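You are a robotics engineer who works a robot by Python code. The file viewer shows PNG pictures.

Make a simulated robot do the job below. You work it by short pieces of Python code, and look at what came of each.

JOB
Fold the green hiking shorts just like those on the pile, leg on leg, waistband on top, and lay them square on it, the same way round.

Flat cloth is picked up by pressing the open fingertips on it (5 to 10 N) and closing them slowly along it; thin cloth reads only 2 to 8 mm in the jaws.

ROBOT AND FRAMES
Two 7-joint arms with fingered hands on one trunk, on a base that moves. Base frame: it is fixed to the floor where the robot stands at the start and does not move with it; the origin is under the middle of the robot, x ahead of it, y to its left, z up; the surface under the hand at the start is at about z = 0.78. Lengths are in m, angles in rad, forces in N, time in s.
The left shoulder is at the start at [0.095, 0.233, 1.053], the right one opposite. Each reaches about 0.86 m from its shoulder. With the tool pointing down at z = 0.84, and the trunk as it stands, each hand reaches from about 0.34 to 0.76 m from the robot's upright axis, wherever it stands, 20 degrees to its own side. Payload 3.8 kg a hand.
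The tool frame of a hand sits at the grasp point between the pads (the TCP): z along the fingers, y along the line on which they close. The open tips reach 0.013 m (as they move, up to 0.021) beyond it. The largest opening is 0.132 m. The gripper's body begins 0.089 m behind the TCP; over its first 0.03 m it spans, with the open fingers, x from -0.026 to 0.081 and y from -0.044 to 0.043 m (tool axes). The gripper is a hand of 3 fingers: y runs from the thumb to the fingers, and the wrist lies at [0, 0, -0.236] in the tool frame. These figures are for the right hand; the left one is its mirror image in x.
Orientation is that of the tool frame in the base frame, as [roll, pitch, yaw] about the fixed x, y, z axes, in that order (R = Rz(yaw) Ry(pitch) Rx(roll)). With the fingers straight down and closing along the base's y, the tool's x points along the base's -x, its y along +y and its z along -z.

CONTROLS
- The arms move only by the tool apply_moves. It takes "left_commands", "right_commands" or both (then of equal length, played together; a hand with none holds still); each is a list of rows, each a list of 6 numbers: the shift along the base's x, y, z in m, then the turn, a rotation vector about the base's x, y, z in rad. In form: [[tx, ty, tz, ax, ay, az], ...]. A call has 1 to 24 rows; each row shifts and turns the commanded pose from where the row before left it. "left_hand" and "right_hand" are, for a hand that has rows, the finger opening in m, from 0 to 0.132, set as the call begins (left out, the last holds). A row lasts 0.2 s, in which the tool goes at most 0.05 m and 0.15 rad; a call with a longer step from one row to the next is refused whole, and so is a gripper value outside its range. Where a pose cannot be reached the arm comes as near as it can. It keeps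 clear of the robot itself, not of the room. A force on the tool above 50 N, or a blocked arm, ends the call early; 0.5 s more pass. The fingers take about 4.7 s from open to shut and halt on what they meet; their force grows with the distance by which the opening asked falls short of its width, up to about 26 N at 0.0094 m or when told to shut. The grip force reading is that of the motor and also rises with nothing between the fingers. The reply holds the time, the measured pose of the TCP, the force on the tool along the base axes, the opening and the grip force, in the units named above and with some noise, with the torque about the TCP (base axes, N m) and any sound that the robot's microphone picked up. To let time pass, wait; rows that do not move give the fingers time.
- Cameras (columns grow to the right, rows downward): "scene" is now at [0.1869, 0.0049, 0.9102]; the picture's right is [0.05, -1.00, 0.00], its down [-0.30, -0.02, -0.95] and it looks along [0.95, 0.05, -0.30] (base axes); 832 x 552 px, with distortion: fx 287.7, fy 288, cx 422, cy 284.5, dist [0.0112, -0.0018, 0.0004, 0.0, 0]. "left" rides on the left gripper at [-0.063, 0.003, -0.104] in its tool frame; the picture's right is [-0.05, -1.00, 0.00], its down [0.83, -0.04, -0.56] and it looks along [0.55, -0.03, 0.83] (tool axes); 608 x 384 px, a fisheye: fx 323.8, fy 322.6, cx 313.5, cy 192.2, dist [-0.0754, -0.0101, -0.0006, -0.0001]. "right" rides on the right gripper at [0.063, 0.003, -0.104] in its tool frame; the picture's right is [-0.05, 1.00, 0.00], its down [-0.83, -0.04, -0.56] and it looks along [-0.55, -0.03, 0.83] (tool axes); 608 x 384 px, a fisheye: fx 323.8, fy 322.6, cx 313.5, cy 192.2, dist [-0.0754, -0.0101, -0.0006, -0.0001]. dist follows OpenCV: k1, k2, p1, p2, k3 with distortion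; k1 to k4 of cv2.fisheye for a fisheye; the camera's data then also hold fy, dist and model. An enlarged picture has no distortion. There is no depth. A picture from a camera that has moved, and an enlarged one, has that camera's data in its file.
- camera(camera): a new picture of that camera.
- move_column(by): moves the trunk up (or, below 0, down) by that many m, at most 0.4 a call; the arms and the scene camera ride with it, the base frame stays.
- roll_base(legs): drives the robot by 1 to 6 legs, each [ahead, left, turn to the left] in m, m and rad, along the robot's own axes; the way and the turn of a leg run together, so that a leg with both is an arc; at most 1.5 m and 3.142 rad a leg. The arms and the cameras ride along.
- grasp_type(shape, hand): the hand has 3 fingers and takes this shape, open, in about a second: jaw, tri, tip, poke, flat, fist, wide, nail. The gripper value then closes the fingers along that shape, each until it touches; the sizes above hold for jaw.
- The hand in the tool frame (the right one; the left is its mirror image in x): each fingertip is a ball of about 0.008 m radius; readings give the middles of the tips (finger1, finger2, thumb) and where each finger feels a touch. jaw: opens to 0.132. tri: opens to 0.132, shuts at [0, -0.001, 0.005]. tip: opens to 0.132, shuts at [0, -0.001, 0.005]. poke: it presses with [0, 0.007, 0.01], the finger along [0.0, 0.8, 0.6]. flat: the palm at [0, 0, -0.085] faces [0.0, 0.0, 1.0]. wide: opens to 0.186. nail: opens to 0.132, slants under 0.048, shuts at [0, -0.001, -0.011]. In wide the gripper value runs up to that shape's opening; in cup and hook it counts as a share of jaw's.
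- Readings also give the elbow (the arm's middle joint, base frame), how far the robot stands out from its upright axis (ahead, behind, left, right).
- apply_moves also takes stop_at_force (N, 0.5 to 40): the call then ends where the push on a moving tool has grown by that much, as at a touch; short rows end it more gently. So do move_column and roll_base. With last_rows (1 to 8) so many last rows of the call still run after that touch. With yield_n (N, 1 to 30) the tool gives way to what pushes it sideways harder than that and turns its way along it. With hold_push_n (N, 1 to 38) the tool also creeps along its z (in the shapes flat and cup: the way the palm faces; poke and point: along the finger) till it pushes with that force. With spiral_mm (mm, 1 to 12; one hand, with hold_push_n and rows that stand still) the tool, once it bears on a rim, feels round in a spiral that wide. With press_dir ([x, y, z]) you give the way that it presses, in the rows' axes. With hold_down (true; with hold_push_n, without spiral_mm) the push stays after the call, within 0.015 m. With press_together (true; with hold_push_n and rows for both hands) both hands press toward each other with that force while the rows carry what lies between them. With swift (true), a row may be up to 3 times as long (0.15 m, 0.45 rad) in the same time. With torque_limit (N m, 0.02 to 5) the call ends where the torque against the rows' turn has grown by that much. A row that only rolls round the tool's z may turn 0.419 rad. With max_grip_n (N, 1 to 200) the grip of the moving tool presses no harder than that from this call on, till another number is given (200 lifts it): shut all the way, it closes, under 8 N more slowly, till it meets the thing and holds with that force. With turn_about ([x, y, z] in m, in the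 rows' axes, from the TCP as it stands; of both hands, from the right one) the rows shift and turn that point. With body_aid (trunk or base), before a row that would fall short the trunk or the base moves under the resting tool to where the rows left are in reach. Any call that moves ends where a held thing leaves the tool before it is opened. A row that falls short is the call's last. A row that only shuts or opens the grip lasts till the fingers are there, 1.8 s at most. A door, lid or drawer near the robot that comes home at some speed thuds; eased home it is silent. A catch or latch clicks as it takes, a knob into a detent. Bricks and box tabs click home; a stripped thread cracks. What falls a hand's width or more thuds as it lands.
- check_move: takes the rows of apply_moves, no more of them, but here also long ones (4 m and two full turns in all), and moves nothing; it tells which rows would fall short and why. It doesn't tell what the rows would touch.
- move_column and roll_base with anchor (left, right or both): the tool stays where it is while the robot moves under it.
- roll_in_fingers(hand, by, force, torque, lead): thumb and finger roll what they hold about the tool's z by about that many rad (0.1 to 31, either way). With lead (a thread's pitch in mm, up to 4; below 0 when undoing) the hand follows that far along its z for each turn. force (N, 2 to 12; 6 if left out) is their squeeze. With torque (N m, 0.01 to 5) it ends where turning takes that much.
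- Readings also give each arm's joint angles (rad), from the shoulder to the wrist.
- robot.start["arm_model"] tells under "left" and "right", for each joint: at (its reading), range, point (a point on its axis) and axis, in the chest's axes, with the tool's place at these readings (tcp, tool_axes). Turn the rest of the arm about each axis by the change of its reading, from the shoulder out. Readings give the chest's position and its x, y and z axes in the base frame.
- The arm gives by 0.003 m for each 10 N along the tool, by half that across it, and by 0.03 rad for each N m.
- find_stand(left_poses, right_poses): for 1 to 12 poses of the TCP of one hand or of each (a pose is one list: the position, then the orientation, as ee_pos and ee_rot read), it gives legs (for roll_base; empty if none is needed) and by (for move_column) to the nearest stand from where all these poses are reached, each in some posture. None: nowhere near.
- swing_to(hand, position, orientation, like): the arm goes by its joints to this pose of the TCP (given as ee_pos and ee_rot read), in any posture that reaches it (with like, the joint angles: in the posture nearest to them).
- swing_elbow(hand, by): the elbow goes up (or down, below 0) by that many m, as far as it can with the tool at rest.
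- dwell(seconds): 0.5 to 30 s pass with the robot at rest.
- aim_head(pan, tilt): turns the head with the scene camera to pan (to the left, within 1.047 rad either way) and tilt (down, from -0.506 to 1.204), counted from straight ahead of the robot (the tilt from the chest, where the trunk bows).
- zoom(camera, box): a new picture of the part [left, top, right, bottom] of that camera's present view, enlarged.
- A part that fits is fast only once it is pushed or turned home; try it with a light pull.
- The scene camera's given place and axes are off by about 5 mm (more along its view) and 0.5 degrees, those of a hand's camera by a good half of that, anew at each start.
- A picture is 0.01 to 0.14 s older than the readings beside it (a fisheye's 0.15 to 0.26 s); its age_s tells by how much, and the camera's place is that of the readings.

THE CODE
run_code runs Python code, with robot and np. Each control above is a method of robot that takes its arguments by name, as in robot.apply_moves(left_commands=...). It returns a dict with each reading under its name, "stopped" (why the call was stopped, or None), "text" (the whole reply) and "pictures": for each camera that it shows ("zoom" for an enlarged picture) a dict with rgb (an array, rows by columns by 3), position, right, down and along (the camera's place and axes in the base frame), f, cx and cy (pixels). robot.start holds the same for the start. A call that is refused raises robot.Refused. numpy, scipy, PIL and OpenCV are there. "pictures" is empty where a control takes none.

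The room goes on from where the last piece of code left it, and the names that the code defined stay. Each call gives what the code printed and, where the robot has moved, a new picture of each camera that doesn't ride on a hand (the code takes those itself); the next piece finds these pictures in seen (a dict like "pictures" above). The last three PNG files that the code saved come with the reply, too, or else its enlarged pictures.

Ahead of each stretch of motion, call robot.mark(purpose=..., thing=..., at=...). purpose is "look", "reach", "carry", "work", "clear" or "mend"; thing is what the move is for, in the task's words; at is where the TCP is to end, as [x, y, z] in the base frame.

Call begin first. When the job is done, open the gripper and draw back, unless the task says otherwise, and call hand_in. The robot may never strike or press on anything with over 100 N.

Request:
begin()

```text
The code runs in /workdir/runs/start0.
time: 0.0
left_ee_pos: [0.4514, 0.2727, 0.9814]
left_ee_rot: [-3.136, 0.002, -3.14]
left_wrist_force: [0.0, 0.0, 0.0]
left_torque: [0.0, 0.0, 0.0]
left_finger_gap: 0.1318
left_grip_force: 0.0
left_shape: jaw
left_fingertips: [[-0.012, 0.074, 0.0055], [0.012, 0.0736, 0.0054], [-0.0006, -0.0758, 0.0039]]
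left_joint angles: [2.374, 1.573, -1.44, 1.96, -1.15, 1.707, -0.644]
left_elbow: [0.2529, 0.4921, 1.164]
right_ee_pos: [0.4953, -0.1101, 0.9816]
right_ee_rot: [3.136, 0.007, -3.138]
right_wrist_force: [0.0, 0.0, 0.0]
right_torque: [0.0, 0.0, 0.0]
right_finger_gap: 0.1318
right_grip_force: 0.1
right_shape: jaw
right_fingertips: [[0.0122, 0.074, 0.004], [-0.0126, 0.0741, 0.0053], [0.0003, -0.0745, 0.0038]]
right_joint angles: [2.349, 1.075, -1.347, 1.726, 1.946, -1.693, -0.375]
right_elbow: [0.361, -0.375, 1.1681]
trunk travel left (down, up): [-0.341, 0.14]
robot x, y, heading: [0.0001, -0.0006, -0.002]
stands out: [0.54, 0.28, 0.56, 0.44]
chest position: [0.0483, 0.0001, 1.0405]
chest axes: [[0.868, 0.0, -0.4965], [0.0, 1.0, 0.0], [0.4965, 0.0, 0.868]]
head pan, tilt: [0.052, 0.309]
at 0 s; pictures: scene
```

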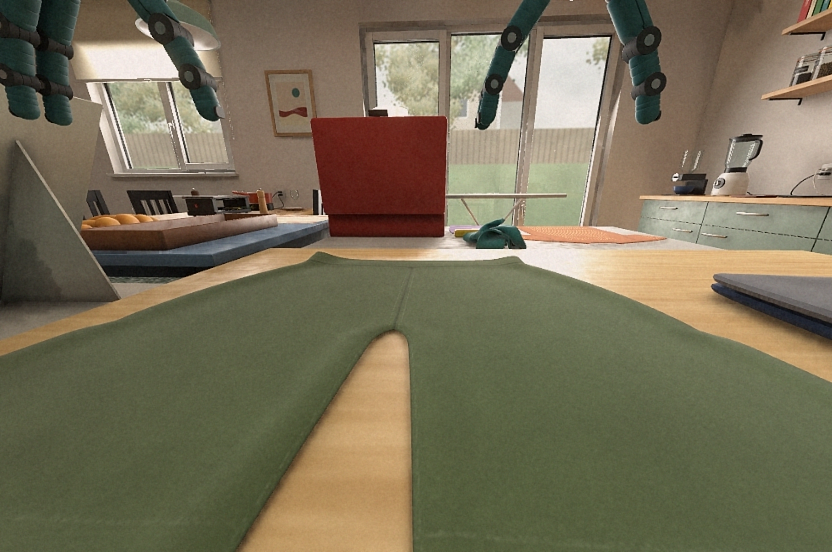

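```python
from PIL import Image
import json
def save(p,name):
    Image.fromarray(np.asarray(p['rgb']).astype(np.uint8)).save(name)
print(robot.start.keys())
for k,v in robot.start.items():
    if k not in('pictures','text'): print(k,v)
print({k:v for k,v in robot.start['pictures']['scene'].items() if k!='rgb'})
L=robot.camera(camera='left'); R=robot.camera(camera='right')
pl=L['pictures']['left']; pr=R['pictures']['right']
print({k:v for k,v in pl.items() if k!='rgb'})
print({k:v for k,v in pr.items() if k!='rgb'})
save(pl,'l0.png'); save(pr,'r0.png')
```

```text
dict_keys(['stopped', 'text', 'time', 'left_ee_pos', 'left_ee_rot', 'left_wrist_force', 'left_torque', 'left_finger_gap', 'left_grip_force', 'left_shape', 'left_fingertips', 'left_joint angles', 'left_elbow', 'right_ee_pos', 'right_ee_rot', 'right_wrist_force', 'right_torque', 'right_finger_gap', 'right_grip_force', 'right_shape', 'right_fingertips', 'right_joint angles', 'right_elbow', 'trunk travel left (down, up)', 'robot x, y, heading', 'stands out', 'chest position', 'chest axes', 'head pan, tilt', 'pictures', 'arm_model'])
stopped None
time 0.0
left_ee_pos [0.4514, 0.2727, 0.9814]
left_ee_rot [-3.136, 0.002, -3.14]
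left_wrist_force [0.0, 0.0, 0.0]
left_torque [0.0, 0.0, 0.0]
left_finger_gap 0.1318
left_grip_force 0.0
left_shape jaw
left_fingertips [[-0.012, 0.074, 0.0055], [0.012, 0.0736, 0.0054], [-0.0006, -0.0758, 0.0039]]
left_joint angles [2.374, 1.573, -1.44, 1.96, -1.15, 1.707, -0.644]
left_elbow [0.2529, 0.4921, 1.164]
right_ee_pos [0.4953, -0.1101, 0.9816]
right_ee_rot [3.136, 0.007, -3.138]
right_wrist_force [0.0, 0.0, 0.0]
right_torque [0.0, 0.0, 0.0]
right_finger_gap 0.1318
right_grip_force 0.1
right_shape jaw
right_fingertips [[0.0122, 0.074, 0.004], [-0.0126, 0.0741, 0.0053], [0.0003, -0.0745, 0.0038]]
right_joint angles [2.349, 1.075, -1.347, 1.726, 1.946, -1.693, -0.375]
right_elbow [0.361, -0.375, 1.1681]
trunk travel left (down, up) [-0.341, 0.14]
robot x, y, heading [0.0001, -0.0006, -0.002]
stands out [0.54, 0.28, 0.56, 0.44]
chest position [0.0483, 0.0001, 1.0405]
chest axes [[0.868, 0.0, -0.4965], [0.0, 1.0, 0.0], [0.4965, 0.0, 0.868]]
head pan, tilt [0.052, 0.309]
arm_model {'left': {'at': [2.37278, 1.57324, -1.44059, 1.9607, -1.1493, 1.70728, -0.64333], 'range': [[-1.15192, 2.96706], [-0.40143, 2.56563], [-2.56563, 2.56563], [0.03491, 2.51327], [-2.86234, 2.86234], [-2.00713, 2.00713], [-3.00197, 3.00197]], 'point': [[0.02, 0.1739, 0.0], [0.0342, 0.2325, 0.0335], [0.0539, 0.3149, 0.0803], [0.1166, 0.492, 0.2087], [0.171, 0.4342, 0.2692], [0.2612, 0.2741, 0.3539], [0.2886, 0.2738, 0.3062]], 'axis': [[0.0, -0.9553, -0.2955], [-0.7188, -0.2055, 0.6642], [-0.2038, -0.8511, -0.4838], [0.799, 0.141, -0.5845], [-0.4458, 0.7913, -0.4185], [0.6951, 0.6006, 0.3951], [-0.4981, 0.006, 0.8671]], 'slides': [False, False, False, False, False, False, False], 'tcp': [0.3789, 0.2727, 0.1489], 'tool_axes': [[-0.8671, -0.001, -0.4981], [0.0022, 1.0, -0.0057], [0.4981, -0.006, -0.8671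]]}, 'right': {'at': [2.34904, 1.0753, -1.34687, 1.72631, 1.94587, -1.69349, -0.37577], 'range': [[-1.15192, 2.96706], [-0.40143, 2.56563], [-2.56563, 2.56563], [0.03491, 2.51327], [-2.86234, 2.86234], [-2.00713, 2.00713], [-3.00197, 3.00197]], 'point': [[0.02, -0.1739, 0.0], [0.0345, -0.2327, 0.0332], [0.0837, -0.283, 0.0995], [0.2083, -0.3752, 0.2662], [0.2482, -0.2985, 0.3159], [0.2983, -0.1116, 0.3749], [0.326, -0.1112, 0.3274]], 'axis': [[0.0, -0.9553, 0.2955], [0.702, -0.2105, -0.6804], [0.5087, -0.5206, 0.6858], [-0.7951, 0.0215, 0.6061], [0.2475, 0.9239, 0.2918], [0.8064, -0.3634, 0.4665], [0.5027, 0.006, -0.8644]], 'slides': [False, False, False, False, False, False, False], 'tcp': [0.4171, -0.1102, 0.1706], 'tool_axes': [[-0.8644, -0.004, -0.5028], [-0.0065, 1.0, 0.0032], [0.5027, 0.006, -0.8644]]}}
{'position': array([0.1869, 0.0049, 0.9102]), 'right': array([ 0.0515, -0.9987,  0.    ]), 'down': array([-0.3038, -0.0157, -0.9526]), 'along': array([ 0.9513,  0.049 , -0.3042]), 'f': 287.7, 'cx': 422.0, 'cy': 284.5, 'fy': 288.0, 'dist': array([ 0.0112, -0.0018,  0.0004,  0.    ,  0.    ]), 'model': 'radial', 'age_s': 0.025}
{'position': array([0.5137, 0.2759, 1.0862]), 'right': array([ 0.0521, -0.9986,  0.007 ]), 'down': array([-0.8306, -0.0395,  0.5555]), 'along': array([-0.5543, -0.0348, -0.8316]), 'f': 323.8, 'cx': 313.5, 'cy': 192.2, 'fy': 322.6, 'dist': array([-0.0754, -0.0101, -0.0006, -0.0001]), 'model': 'fisheye', 'age_s': 0.17}
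{'position': array([ 0.4315, -0.1073,  1.0861]), 'right': array([0.0485, 0.9989, 0.0052]), 'down': array([ 0.8278, -0.0432,  0.5595]), 'along': array([ 0.559 , -0.0227, -0.8289]), 'f': 323.8, 'cx': 313.5, 'cy': 192.2, 'fy': 322.6, 'dist': array([-0.0754, -0.0101, -0.0006, -0.0001]), 'model': 'fisheye', 'age_s': 0.232}
at 0 s; pictures: l0.png, r0.png
```

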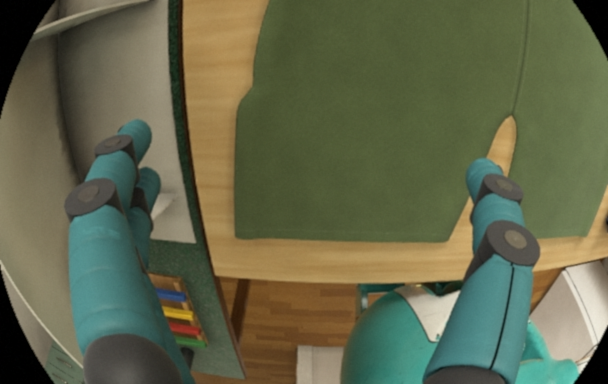

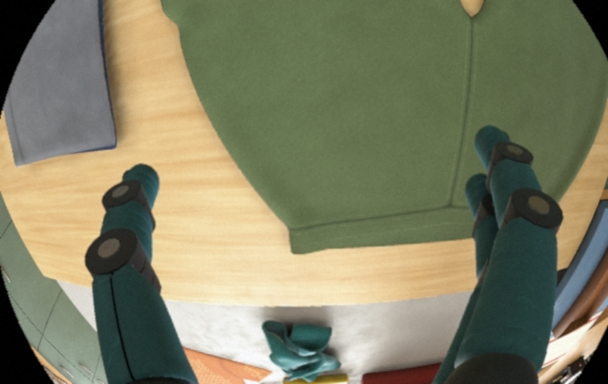

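```python
import cv2
def proj(p,P):
    P=np.asarray(P,float); d=P-p['position']
    x=d@p['right']; y=d@p['down']; z=d@p['along']
    fy=p.get('fy',p['f']); dist=p.get('dist',None); model=p.get('model',None)
    if model=='fisheye':
        r=np.hypot(x,y); th=np.arctan2(r,z); k=dist
        thd=th*(1+k[0]*th**2+k[1]*th**4+k[2]*th**6+k[3]*th**8)
        s=thd/np.maximum(r,1e-9); u=p['f']*x*s+p['cx']; v=fy*y*s+p['cy']
        bad=th>1.25
    else:
        zz=np.maximum(z,1e-6); a=x/zz; b=y/zz
        if dist is not None:
            k1,k2,p1,p2,k3=dist; r2=a*a+b*b
            rad=1+k1*r2+k2*r2**2+k3*r2**3
            a2=a*rad+2*p1*a*b+p2*(r2+2*a*a); b2=b*rad+p1*(r2+2*b*b)+2*p2*a*b
            bad=(z<=0.01)|(r2>5); a,b=a2,b2
        else: bad=z<=0.01
        u=p['f']*a+p['cx']; v=fy*b+p['cy']
    u=np.where(bad,-1e4,u); v=np.where(bad,-1e4,v)
    return np.stack([u,v],-1)
def ray(p,uv):
    uv=np.asarray(uv,float).reshape(-1,1,2)
    K=np.array([[p['f'],0,p['cx']],[0,p.get('fy',p['f']),p['cy']],[0,0,1]])
    if p.get('model')=='fisheye':
        n=cv2.fisheye.undistortPoints(uv,K,np.asarray(p['dist'],float)).reshape(-1,2)
    elif p.get('dist') is not None:
        n=cv2.undistortPoints(uv,K,np.asarray(p['dist'],float)).reshape(-1,2)
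    else:
        n=(uv.reshape(-1,2)-[K[0,2],K[1,2]])/[K[0,0],K[1,1]]
    d=n[:,:1]*p['right']+n[:,1:]*p['down']+p['along']
    return d/np.linalg.norm(d,axis=1,keepdims=True)
def bp(p,uv,z=0.78):
    d=ray(p,uv); t=(z-p['position'][2])/d[:,2]
    return p['position']+d*t[:,None]
def top(p,z=0.78,xr=(0.15,0.95),yr=(-0.75,0.55),s=800,grid=True):
    xs=np.arange(xr[1],xr[0],-1/s); ys=np.arange(yr[1],yr[0],-1/s)
    X,Y=np.meshgrid(xs,ys,indexing='ij')
    uv=proj(p,np.stack([X,Y,np.full_like(X,z)],-1)).astype(np.float32)
    im=cv2.remap(np.asarray(p['rgb']).astype(np.uint8),uv[...,0],uv[...,1],cv2.INTER_CUBIC)
    if grid: im=addgrid(im,xr,yr,s)
    return im
def addgrid(im,xr,yr,s,step=0.1):
    im=im.copy(); o=im.copy()
    for x in np.arange(np.ceil(xr[0]/step)*step,xr[1],step):
        r=int(round((xr[1]-x)*s)); cv2.line(o,(0,r),(im.shape[1],r),(255,255,255),1); cv2.putText(im,'%.2f'%x,(2,r-2),0,0.4,(255,255,0),1);cv2.putText(o,'%.2f'%x,(2,r-2),0,0.4,(255,255,0),1)
    for y in np.arange(np.ceil(yr[0]/step)*step,yr[1],step):
        c=int(round((yr[1]-y)*s)); cv2.line(o,(c,0),(c,im.shape[0]),(255,255,255),1); cv2.putText(im,'%.2f'%y,(c+2,12),0,0.4,(255,255,0),1);cv2.putText(o,'%.2f'%y,(c+2,12),0,0.4,(255,255,0),1)
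    return cv2.addWeighted(im,0.7,o,0.3,0)
ps=robot.start['pictures']['scene']
for n,p in (('ts',ps),('tl',pl),('tr',pr)):
    Image.fromarray(top(p)).save(n+'.png')
```

```text
at 0 s; pictures: ts.png, tl.png, tr.png
```

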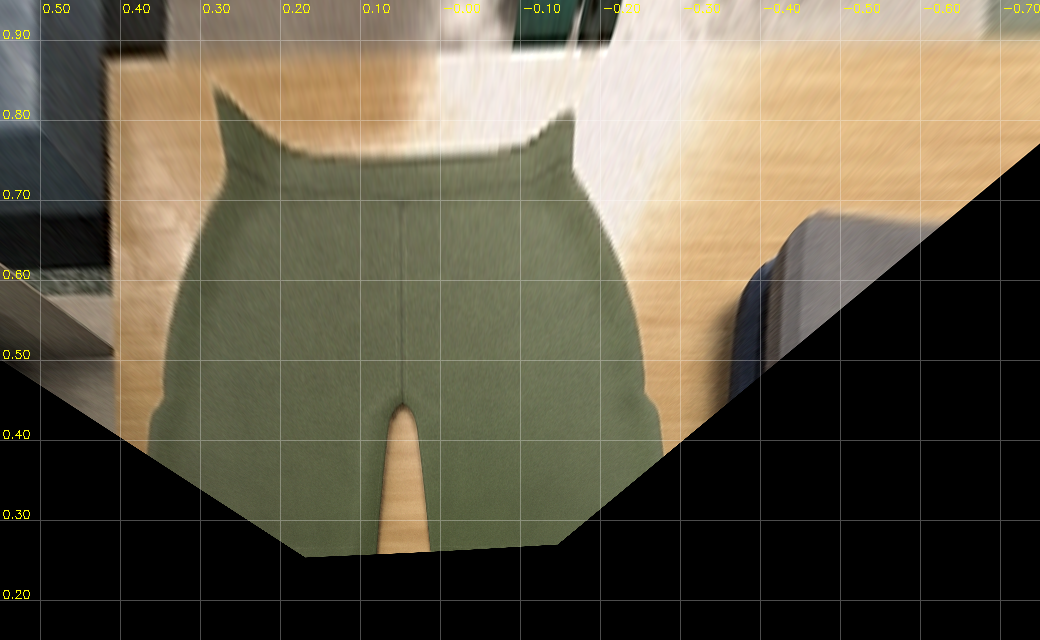

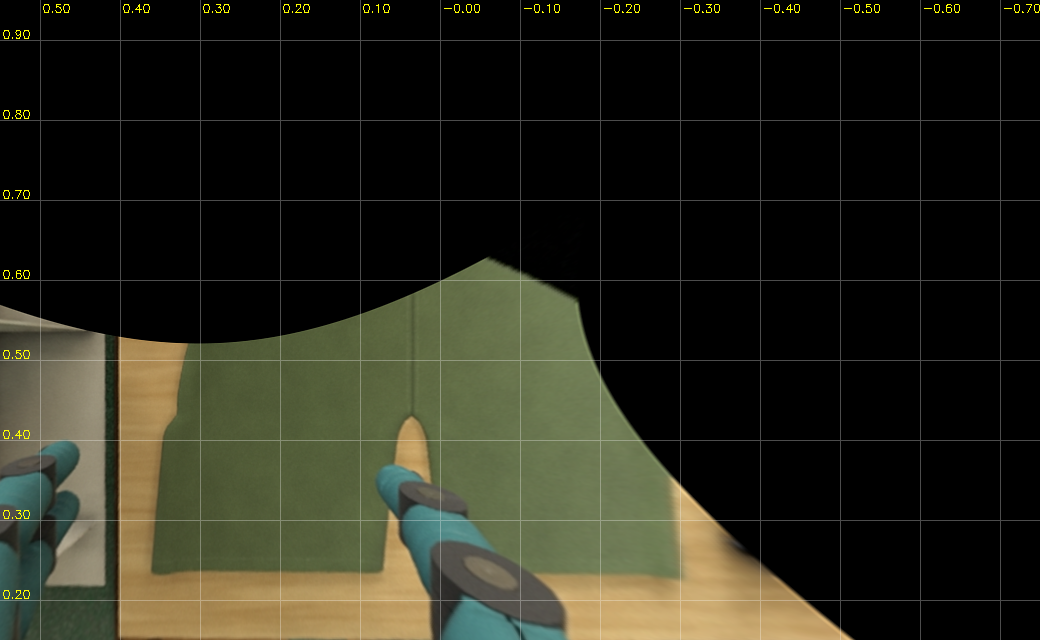

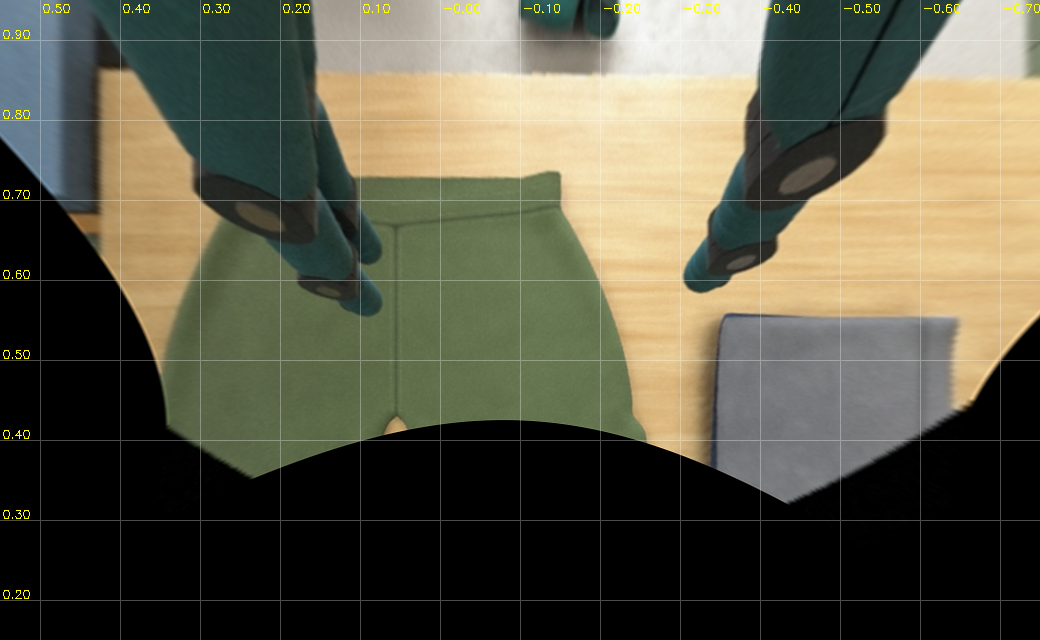

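```python
robot.mark(purpose='look',thing='pile of folded shorts',at=[0.4953,-0.1101,0.9816])
r=robot.aim_head(pan=-1.0,tilt=0.40)
print(r['text'])
p1=robot.camera(camera='scene')['pictures']['scene']
print({k:v for k,v in p1.items() if k!='rgb'})
Image.fromarray(top(p1,z=0.80,xr=(0.05,0.75),yr=(-0.9,0.0),s=1000)).save('ts.png')
```

```text
time: 1.5
left_ee_pos: [0.4514, 0.2727, 0.9814]
left_ee_rot: [-3.136, 0.002, -3.14]
left_wrist_force: [0.0, 0.2, 0.0]
left_torque: [-0.03, 0.0, 0.0]
left_finger_gap: 0.1318
left_grip_force: 0.0
left_shape: jaw
left_fingertips: [[-0.012, 0.074, 0.0055], [0.012, 0.0736, 0.0054], [-0.0006, -0.0758, 0.0039]]
left_joint angles: [2.374, 1.573, -1.44, 1.96, -1.15, 1.707, -0.644]
left_elbow: [0.2529, 0.4921, 1.164]
right_ee_pos: [0.4953, -0.1101, 0.9816]
right_ee_rot: [3.136, 0.007, -3.138]
right_wrist_force: [-0.1, 0.0, 0.1]
right_torque: [-0.01, -0.01, 0.0]
right_finger_gap: 0.1318
right_grip_force: 0.1
right_shape: jaw
right_fingertips: [[0.0122, 0.074, 0.004], [-0.0126, 0.0741, 0.0053], [0.0003, -0.0745, 0.0038]]
right_joint angles: [2.349, 1.075, -1.347, 1.726, 1.946, -1.693, -0.375]
right_elbow: [0.361, -0.375, 1.1681]
trunk travel left (down, up): [-0.341, 0.14]
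robot x, y, heading: [0.0001, -0.0006, -0.002]
stands out: [0.54, 0.28, 0.56, 0.44]
chest position: [0.0483, 0.0001, 1.0405]
chest axes: [[0.868, 0.0, -0.4965], [0.0, 1.0, 0.0], [0.4965, 0.0, 0.868]]
head pan, tilt: [-0.7, 0.401]
cut short: leg 1
{'position': array([ 0.1636, -0.0618,  0.9014]), 'right': array([-0.6443, -0.7648,  0.    ]), 'down': array([-0.2983,  0.2513, -0.9208]), 'along': array([ 0.7042, -0.5932, -0.3901]), 'f': 287.7, 'cx': 422.0, 'cy': 284.5, 'fy': 288.0, 'dist': array([ 0.0112, -0.0018,  0.0004,  0.    ,  0.    ]), 'model': 'radial', 'age_s': 0.025}
at 2 s; pictures: scene, ts.png
```

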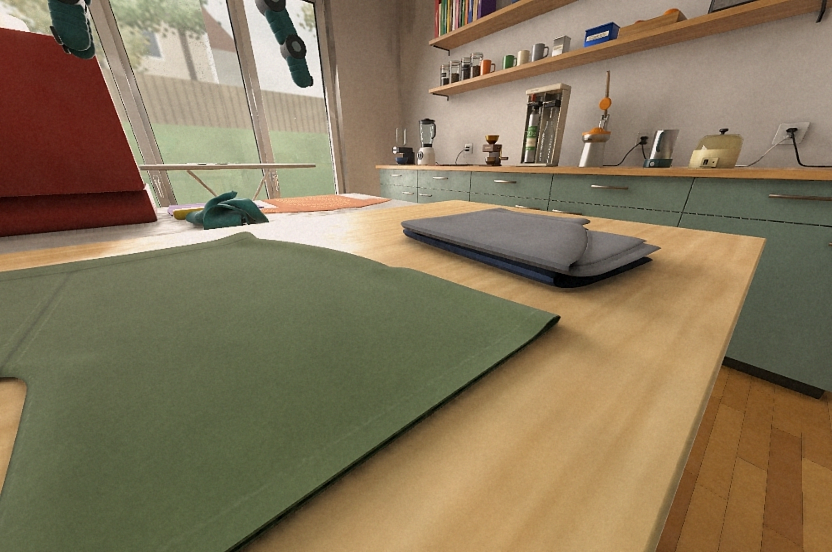

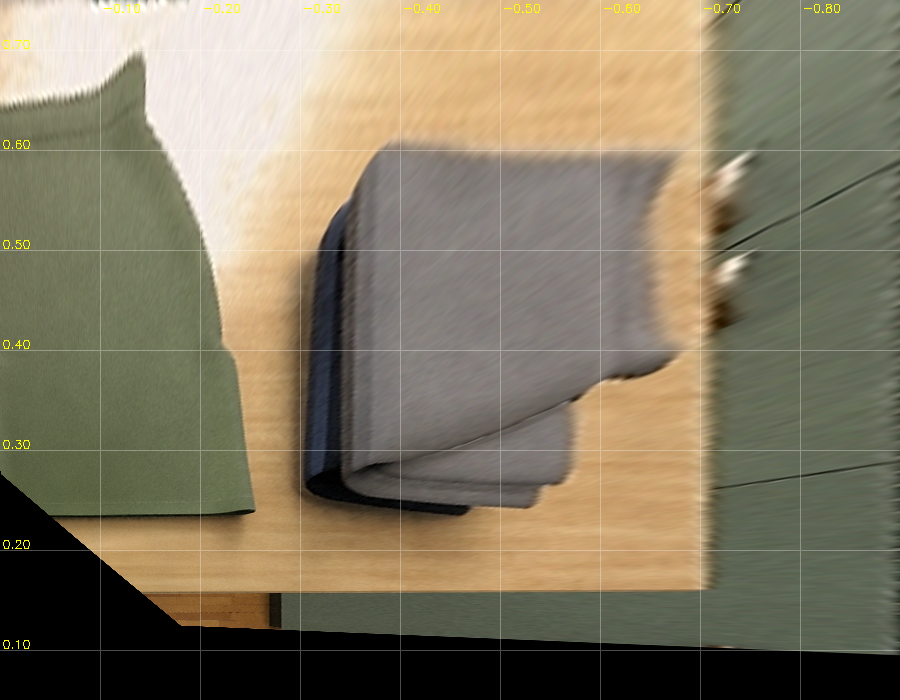

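```python
z=robot.zoom(camera='scene',box=[390,170,680,320]); pz=z['pictures']['zoom']; save(pz,'z1.png')
print({k:v for k,v in pz.items() if k!='rgb'}, pz['rgb'].shape)
z=robot.zoom(camera='scene',box=[525,205,670,300]); pz2=z['pictures']['zoom']; save(pz2,'z2.png')
z=robot.zoom(camera='right',box=[0,0,220,190]); pz3=z['pictures']['zoom']; save(pz3,'z3.png')
```

```text
{'position': array([ 0.1636, -0.0618,  0.9014]), 'right': array([-0.6443, -0.7648,  0.    ]), 'down': array([-0.2983,  0.2513, -0.9208]), 'along': array([ 0.7042, -0.5932, -0.3901]), 'f': 831.1, 'cx': 92.5, 'cy': 388.9, 'age_s': 0.025} (550, 832, 3)
at 2 s; pictures: z1.png, z2.png, z3.png
```

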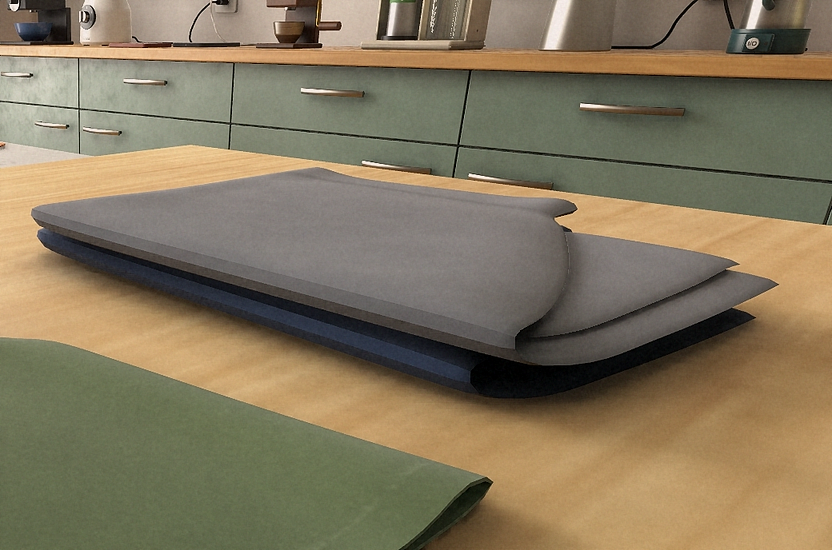

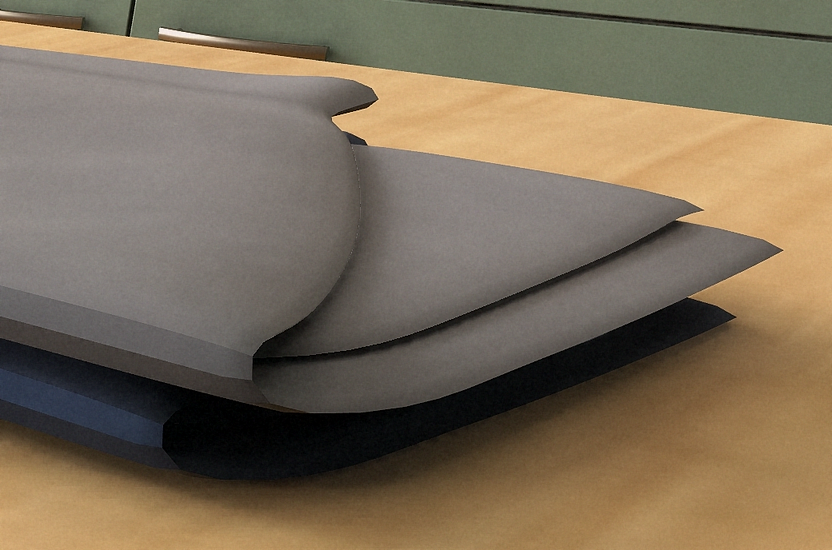

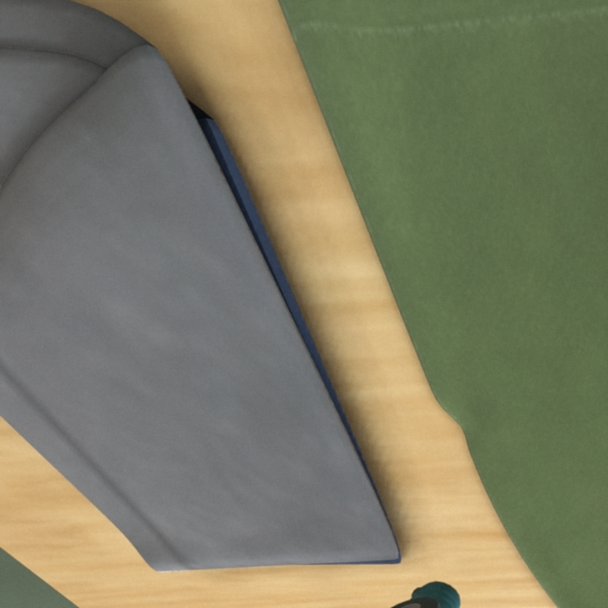

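```python
z=robot.zoom(camera='scene',box=[440,290,590,390]); save(z['pictures']['zoom'],'z1.png')
z=robot.zoom(camera='scene',box=[150,200,320,310]); save(z['pictures']['zoom'],'z2.png')
z=robot.zoom(camera='left',box=[200,150,608,384]); pz4=z['pictures']['zoom']; save(pz4,'z3.png')
print({k:v for k,v in pz4.items() if k!='rgb'})
```

```text
{'position': array([0.5137, 0.2759, 1.0862]), 'right': array([ 0.0521, -0.9986,  0.007 ]), 'down': array([-0.8306, -0.0395,  0.5555]), 'along': array([-0.5543, -0.0348, -0.8316]), 'f': 234.7, 'cx': 104.4, 'cy': 104.4, 'age_s': 0.17}
at 2 s; pictures: z1.png, z2.png, z3.png
```

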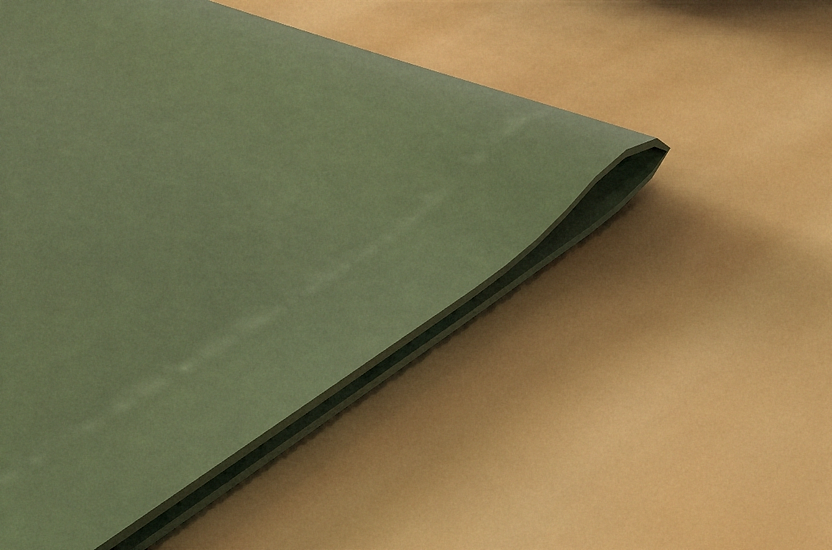

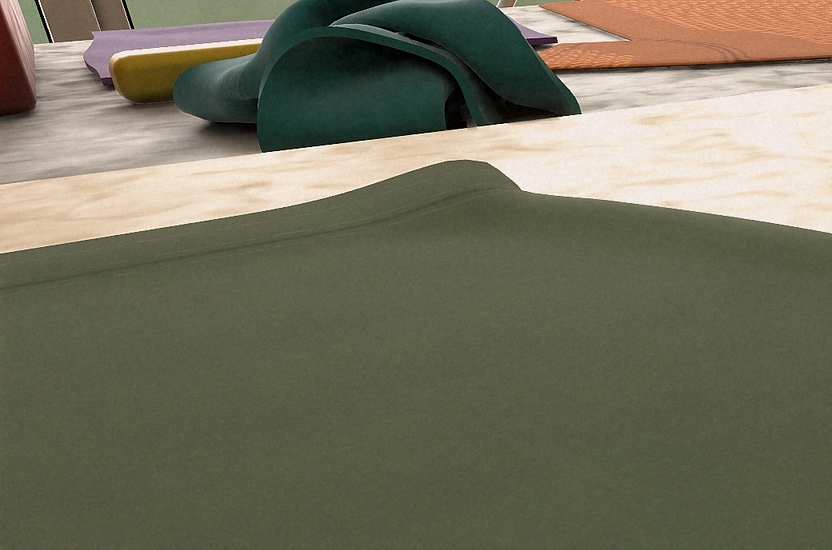

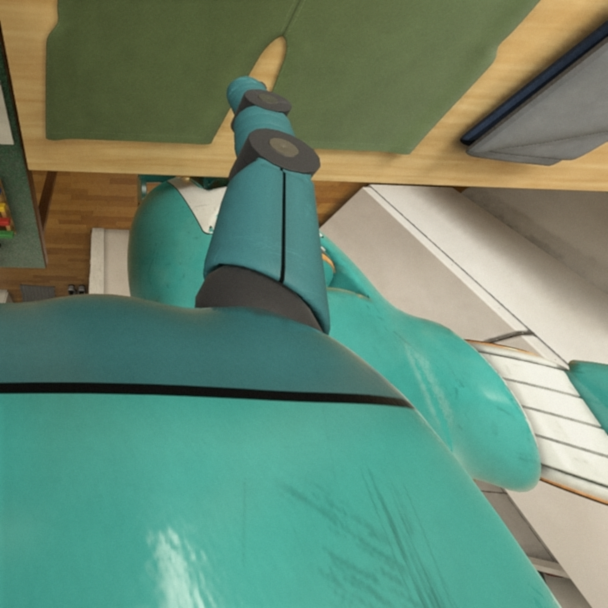

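```python
Image.fromarray(top(pl,z=0.0,xr=(-2.2,0.4),yr=(-2.2,1.6),s=250,grid=False)).save('z1.png')
im=top(pl,z=0.0,xr=(-2.2,0.4),yr=(-2.2,1.6),s=250,grid=False); Image.fromarray(addgrid(im,(-2.2,0.4),(-2.2,1.6),250,0.5)).save('z1.png')
z=robot.zoom(camera='left',box=[480,200,608,384]); save(z['pictures']['zoom'],'z2.png'); pz5=z['pictures']['zoom']
z=robot.zoom(camera='left',box=[140,230,420,384]); save(z['pictures']['zoom'],'z3.png')
print({k:v for k,v in pz5.items() if k!='rgb'})
```

```text
{'position': array([0.5137, 0.2759, 1.0862]), 'right': array([ 0.0521, -0.9986,  0.007 ]), 'down': array([-0.8306, -0.0395,  0.5555]), 'along': array([-0.5543, -0.0348, -0.8316]), 'f': 287.2, 'cx': -8.0, 'cy': -8.0, 'age_s': 0.17}
at 2 s; pictures: z1.png, z2.png, z3.png
```

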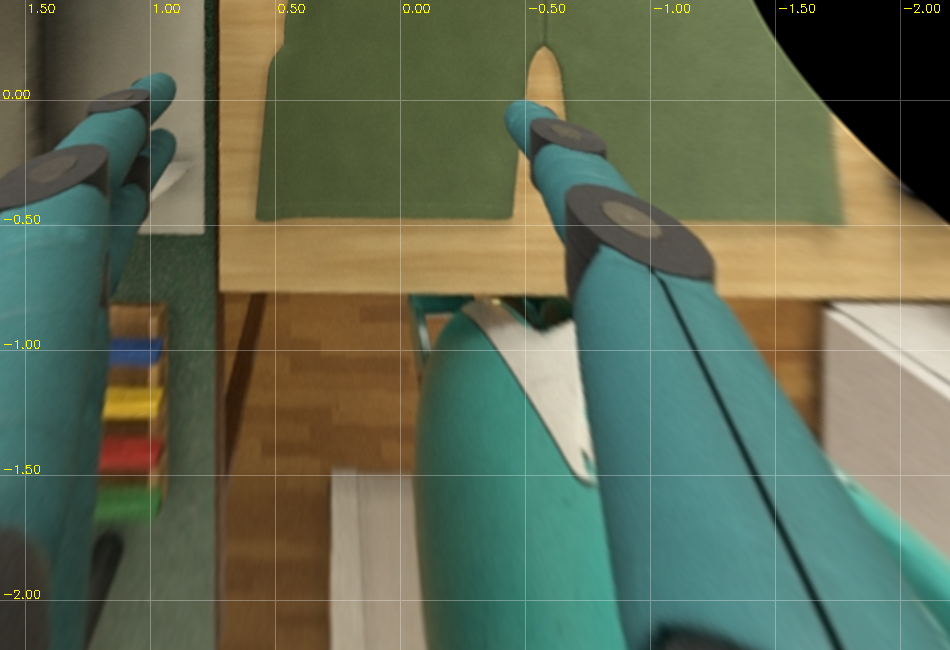

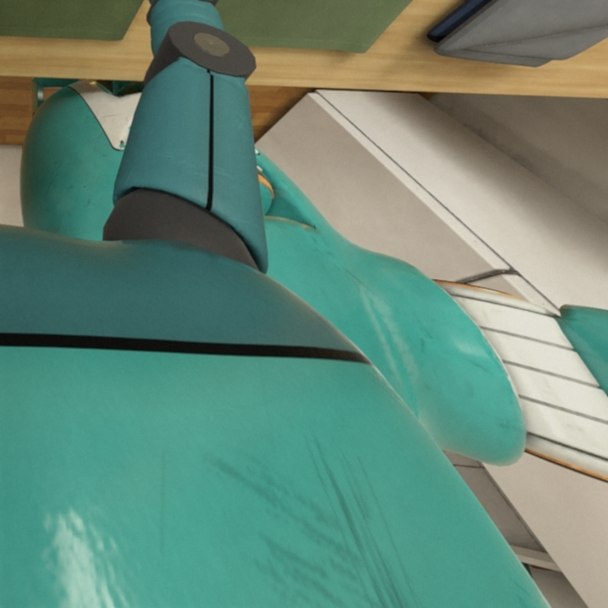

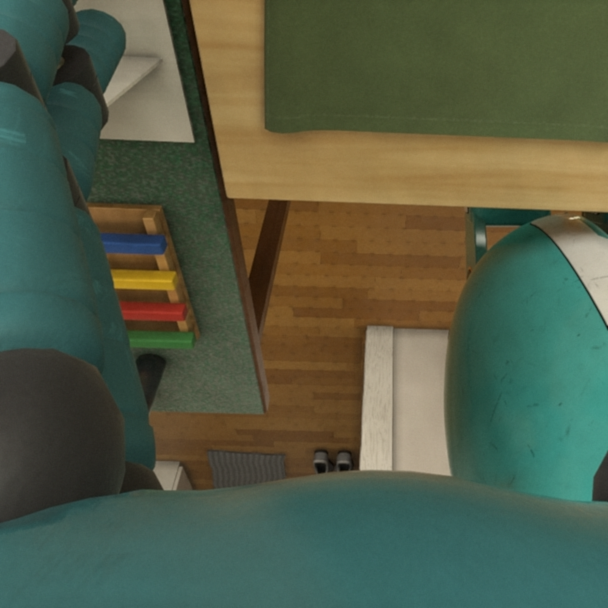

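```python
def tri(obs):
    A=np.zeros((3,3)); b=np.zeros(3); ds=[]
    for p,uv in obs:
        d=ray(p,[uv])[0]; M=np.eye(3)-np.outer(d,d); A+=M; b+=M@p['position']; ds.append((M,p['position']))
    X=np.linalg.solve(A,b)
    return X.round(4),[round(float(np.linalg.norm(M@(X-c))),4) for M,c in ds]
np.set_printoptions(precision=4,suppress=True,linewidth=160)
print('crotch',tri([(ps,(396,330)),(pl,(512,115)),(pr,(472,17))]))
print('waist R',tri([(ps,(519,257)),(pr,(294,253))]))
print('hem R outer',tri([(p1,(560,317)),(pz4,(409,153))]))
print('pile far-left top',tri([(pz,(32,213)),(pz3,(396,560))]))
print('pile near-left top',tri([(pz,(517,340)),(pz3,(152,45))]))
print('pile far-right top',tri([(pz,(320,168)),(pz3,(157,570))]))
print('pile near left navy',tri([(pz,(472,378)),(pz3,(212,119)),(pz4,(462,140))]))
print('table corner',bp(p1,[(767,238)]), bp(pz,[(190,146)]))
print('hem L outer',bp(pl,[(235,238)],0.787),'hem L inner',bp(pl,[(447,241)],0.785))
print('waist L',bp(ps,[(319,252)],0.797))
for uv in [(120,298),(17,140),(100,103),(0,70),(78,240)]:
    d=ray(ps,[uv])[0]
    print(uv,[ (ps['position']+d*(x-ps['position'][0])/d[0]).round(3) for x in (0.52,0.6)])
z=robot.zoom(camera='left',box=[0,0,230,260]); save(z['pictures']['zoom'],'z1.png')
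z=robot.zoom(camera='right',box=[380,0,608,280]); save(z['pictures']['zoom'],'z2.png'); pz6=z['pictures']['zoom']
z=robot.zoom(camera='right',box=[0,0,130,170]); save(z['pictures']['zoom'],'z3.png'); pz7=z['pictures']['zoom']
```

```text
crotch (array([0.4316, 0.0448, 0.7902]), [0.0044, 0.0028, 0.0052])
waist R (array([ 0.7167, -0.1454,  0.7973]), [0.0014, 0.0014])
hem R outer (array([ 0.2443, -0.2704,  0.7942]), [0.003, 0.003])
pile far-left top (array([ 0.5432, -0.3359,  0.81  ]), [0.0012, 0.0012])
pile near-left top (array([ 0.2675, -0.3249,  0.8123]), [0.0006, 0.0006])
pile far-right top (array([ 0.5412, -0.5982,  0.8093]), [0.0032, 0.0032])
pile near left navy (array([ 0.2804, -0.3256,  0.798 ]), [0.0024, 0.0026, 0.0043])
table corner [[ 0.1579 -0.8319  0.78  ]] [[ 0.8819 -0.8208  0.78  ]]
hem L outer [[0.2394 0.3593 0.787 ]] hem L inner [[0.2408 0.0758 0.785 ]]
waist L [[0.7432 0.2395 0.797 ]]
(120, 298) [array([0.52 , 0.414, 0.779]), array([0.6  , 0.513, 0.748])]
(17, 140) [array([0.52 , 0.471, 0.964]), array([0.6  , 0.583, 0.977])]
(100, 103) [array([0.52 , 0.362, 0.999]), array([0.6  , 0.448, 1.02 ])]
(0, 70) [array([0.52, 0.46, 1.03]), array([0.6  , 0.569, 1.058])]
(78, 240) [array([0.52 , 0.443, 0.854]), array([0.6  , 0.548, 0.84 ])]
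at 2 s; pictures: z1.png, z2.png, z3.png
```

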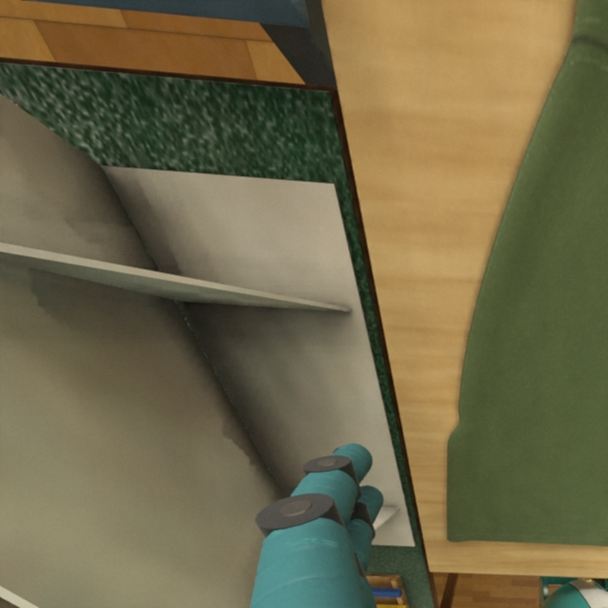

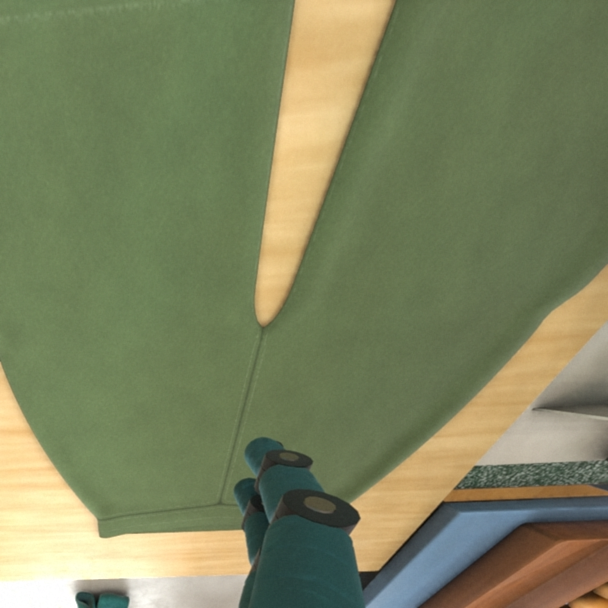

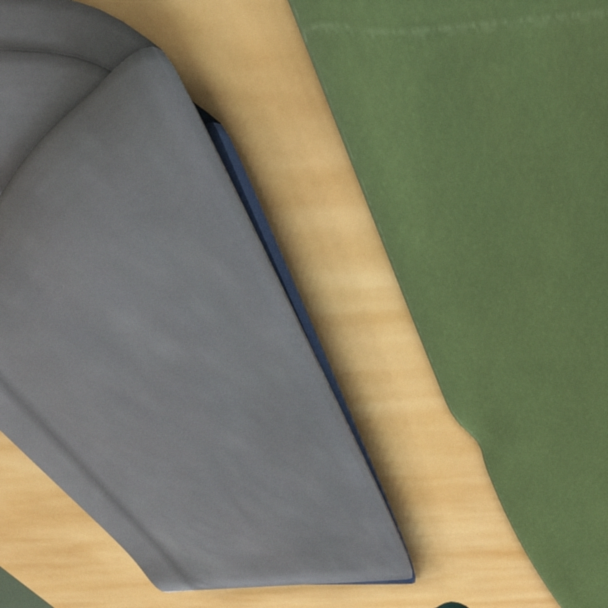

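```python
from scipy.spatial.transform import Rotation as Rot
def Rm(rpy): return Rot.from_euler('xyz',rpy)
DOWN=Rm([np.pi,0,np.pi])
def ori(yaw=0,fwd=0,left=0):
    # fingers lean toward +x by fwd and toward +y by left (deg), after a yaw about z
    return Rot.from_euler('x',left,degrees=True)*Rot.from_euler('y',-fwd,degrees=True)*Rot.from_euler('z',yaw,degrees=True)*DOWN
def pose(p,R): return list(map(float,p))+list(map(float,R.as_euler('xyz')))
print(ori(0,30,0).apply([0,0,1]),ori(0,0,30).apply([0,0,1]))
for name,ft,nt in (('a',0,0),('b',20,0),('c',30,-15),('d',40,-20)):
    Lp=[pose([0.70,-0.12,0.79],ori(0,ft)),pose([0.70,0.045,0.95],ori(0,ft)),pose([0.70,0.22,0.81],ori(0,ft))]
    Rp=[pose([0.27,-0.24,0.79],ori(0,nt)),pose([0.27,0.045,1.0],ori(0,nt)),pose([0.27,0.34,0.81],ori(0,nt))]
    try:
        r=robot.find_stand(left_poses=Lp,right_poses=Rp); print(name,'L far',r['text'])
    except Exception as e: print(e)
    try:
        r=robot.find_stand(left_poses=Rp,right_poses=Lp); print(name,'R far',r['text'])
    except Exception as e: print(e)
```

```text
[ 0.5    0.    -0.866] [ 0.     0.5   -0.866]
a L far legs: None
by: None
a R far legs: None
by: None
b L far legs: None
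by: None
b R far legs: None
by: None
c L far legs: None
by: None
c R far legs: None
by: None
d L far legs: None
by: None
d R far legs: [[0.0, 0.0, 0.262]]
by: 0.0
at 2 s; pictures: scene
```

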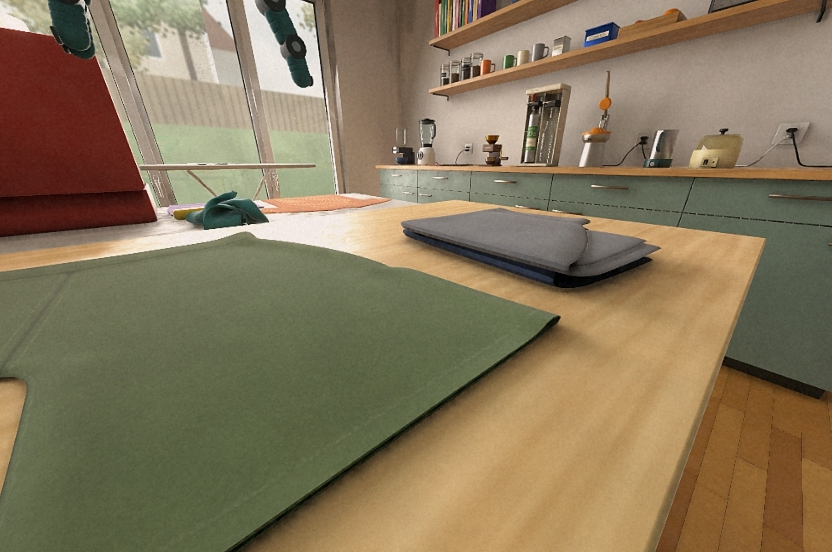

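```python
from scipy.optimize import least_squares
AM=robot.start['arm_model']
st=r0=robot.start
def fk(side,q):
    m=AM[side]; R=np.eye(3); t=np.zeros(3); pts=[]
    for i in range(7):
        a=np.array(m['axis'][i]); p=np.array(m['point'][i])
        pts.append(R@p+t)
        Ri=Rot.from_rotvec(a/np.linalg.norm(a)*(q[i]-m['at'][i])).as_matrix()
        t=R@(p-Ri@p)+t; R=R@Ri
    return R@np.array(m['tcp'])+t, R@np.array(m['tool_axes']).T, np.array(pts)
CP=np.array(st['chest position']); CA=np.array(st['chest axes']).T
for s in('left','right'):
    p,R,pts=fk(s,AM[s]['at']); print(s,CP+CA@p,(CA@R).round(3)); print(CP+pts@CA.T)
def rows_to(p0,R0,p1,R1,n=1):
    d=(np.array(p1)-np.array(p0))/n; w=(R1*R0.inv()).as_rotvec()/n
    return [list(map(float,np.r_[d,w]))]*n
def cur(s,r=None):
    r=r or st
    return np.array(r[s+'_ee_pos']),Rm(r[s+'_ee_rot'])
def chain(s,wps,r=None):
    p,R=cur(s,r); rows=[]
    for q,Q in wps:
        rows+=rows_to(p,R,q,Q); p,R=q,Q
    return rows
def chk(L=None,Rr=None,r=None):
    kw={}
    if L: kw['left_commands']=chain('left',L,r)
    if Rr: kw['right_commands']=chain('right',Rr,r)
    try: return robot.check_move(**kw)['text']
    except Exception as e: return 'EXC '+str(e)
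print(chk(Rr=[([0.27,-0.24,0.85],ori()),([0.27,-0.24,0.79],ori())]))
print(chk(L=[([0.70,0.22,0.85],ori()),([0.70,0.22,0.79],ori())]))
print(chk(L=[([0.70,0.22,0.85],ori(0,30)),([0.70,0.22,0.79],ori(0,30)),([0.70,0.045,0.95],ori(0,30)),([0.70,-0.12,0.81],ori(0,30))]))
```

```text
left [0.4511 0.2728 0.9816] [[-1.    -0.001  0.002]
 [-0.001  1.    -0.006]
 [-0.002 -0.006 -1.   ]]
[[0.0657 0.174  1.0306]
 [0.0946 0.2326 1.0526]
 [0.135  0.315  1.0834]
 [0.2531 0.4921 1.1638]
 [0.3304 0.4343 1.1893]
 [0.4507 0.2742 1.218 ]
 [0.4508 0.2739 1.163 ]]
right [ 0.495  -0.1101  0.9815] [[-1.    -0.004  0.007]
 [-0.004  1.     0.006]
 [-0.007  0.006 -1.   ]]
[[ 0.0657 -0.1738  1.0306]
 [ 0.0947 -0.2326  1.0522]
 [ 0.1704 -0.2829  1.0853]
 [ 0.3613 -0.3751  1.1681]
 [ 0.4206 -0.2984  1.1915]
 [ 0.4934 -0.1115  1.2178]
 [ 0.4938 -0.1111  1.1628]]
right hand would fall short: row 1, 2 (row 1: joint 4 at its end (1 is at the shoulder); short by 0.081 m and 0.0 rad; the last pose is in reach with the trunk moved by 0.1 m; with body_aid the robot looks for a place from which the rows are in reach)
right fingertips at the last pose, as now bent (base frame): [[0.258, -0.166, 0.785], [0.282, -0.166, 0.785], [0.27, -0.315, 0.786]]
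every row is in reach
left fingertips at the last pose, as now bent (base frame): [[0.712, 0.294, 0.785], [0.688, 0.294, 0.785], [0.7, 0.145, 0.786]]
left hand would fall short: row 4 (row 4: the arm would meet the other arm; short by 0.033 m and 0.0 rad; the last pose is in reach with the trunk moved by 0.05 m; with body_aid the robot looks for a place from which the rows are in reach)
left fingertips at the last pose, as now bent (base frame): [[0.713, -0.046, 0.812], [0.692, -0.046, 0.8], [0.702, -0.195, 0.807]]
at 2 s; pictures: scene
```

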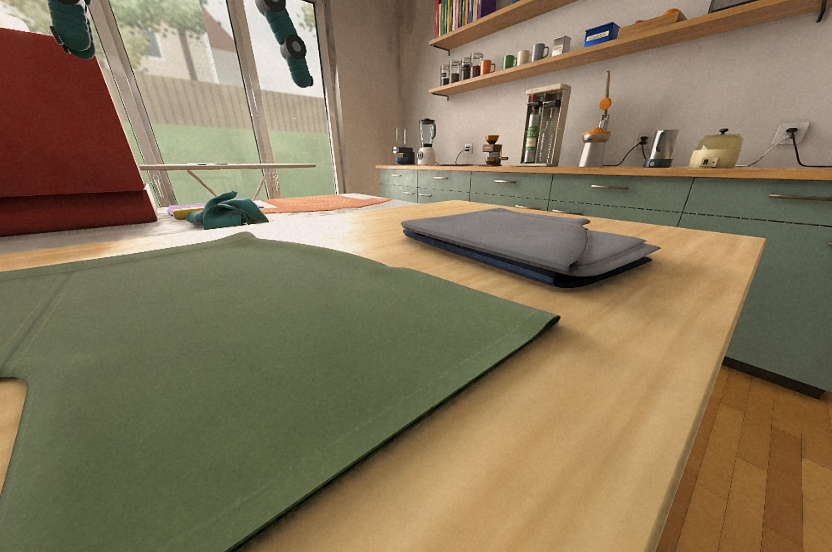

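```python
z=robot.zoom(camera='left',box=[0,60,200,384]); pa=z['pictures']['zoom']; save(pa,'z1.png')
print({k:v for k,v in pa.items() if k!='rgb'})
im=Image.fromarray(pl['rgb'].astype(np.uint8)).crop((0,0,304,384)).resize((912,1152),Image.BICUBIC); im.save('z2.png')
im=Image.fromarray(ps['rgb'].astype(np.uint8)).crop((0,30,200,330)).resize((600,900),Image.BICUBIC); im.save('z3.png')
```

```text
{'position': array([0.5137, 0.2759, 1.0862]), 'right': array([ 0.0521, -0.9986,  0.007 ]), 'down': array([-0.8306, -0.0395,  0.5555]), 'along': array([-0.5543, -0.0348, -0.8316]), 'f': 141.7, 'cx': 303.8, 'cy': 303.8, 'age_s': 0.17}
at 2 s; pictures: z1.png, z2.png, z3.png
```

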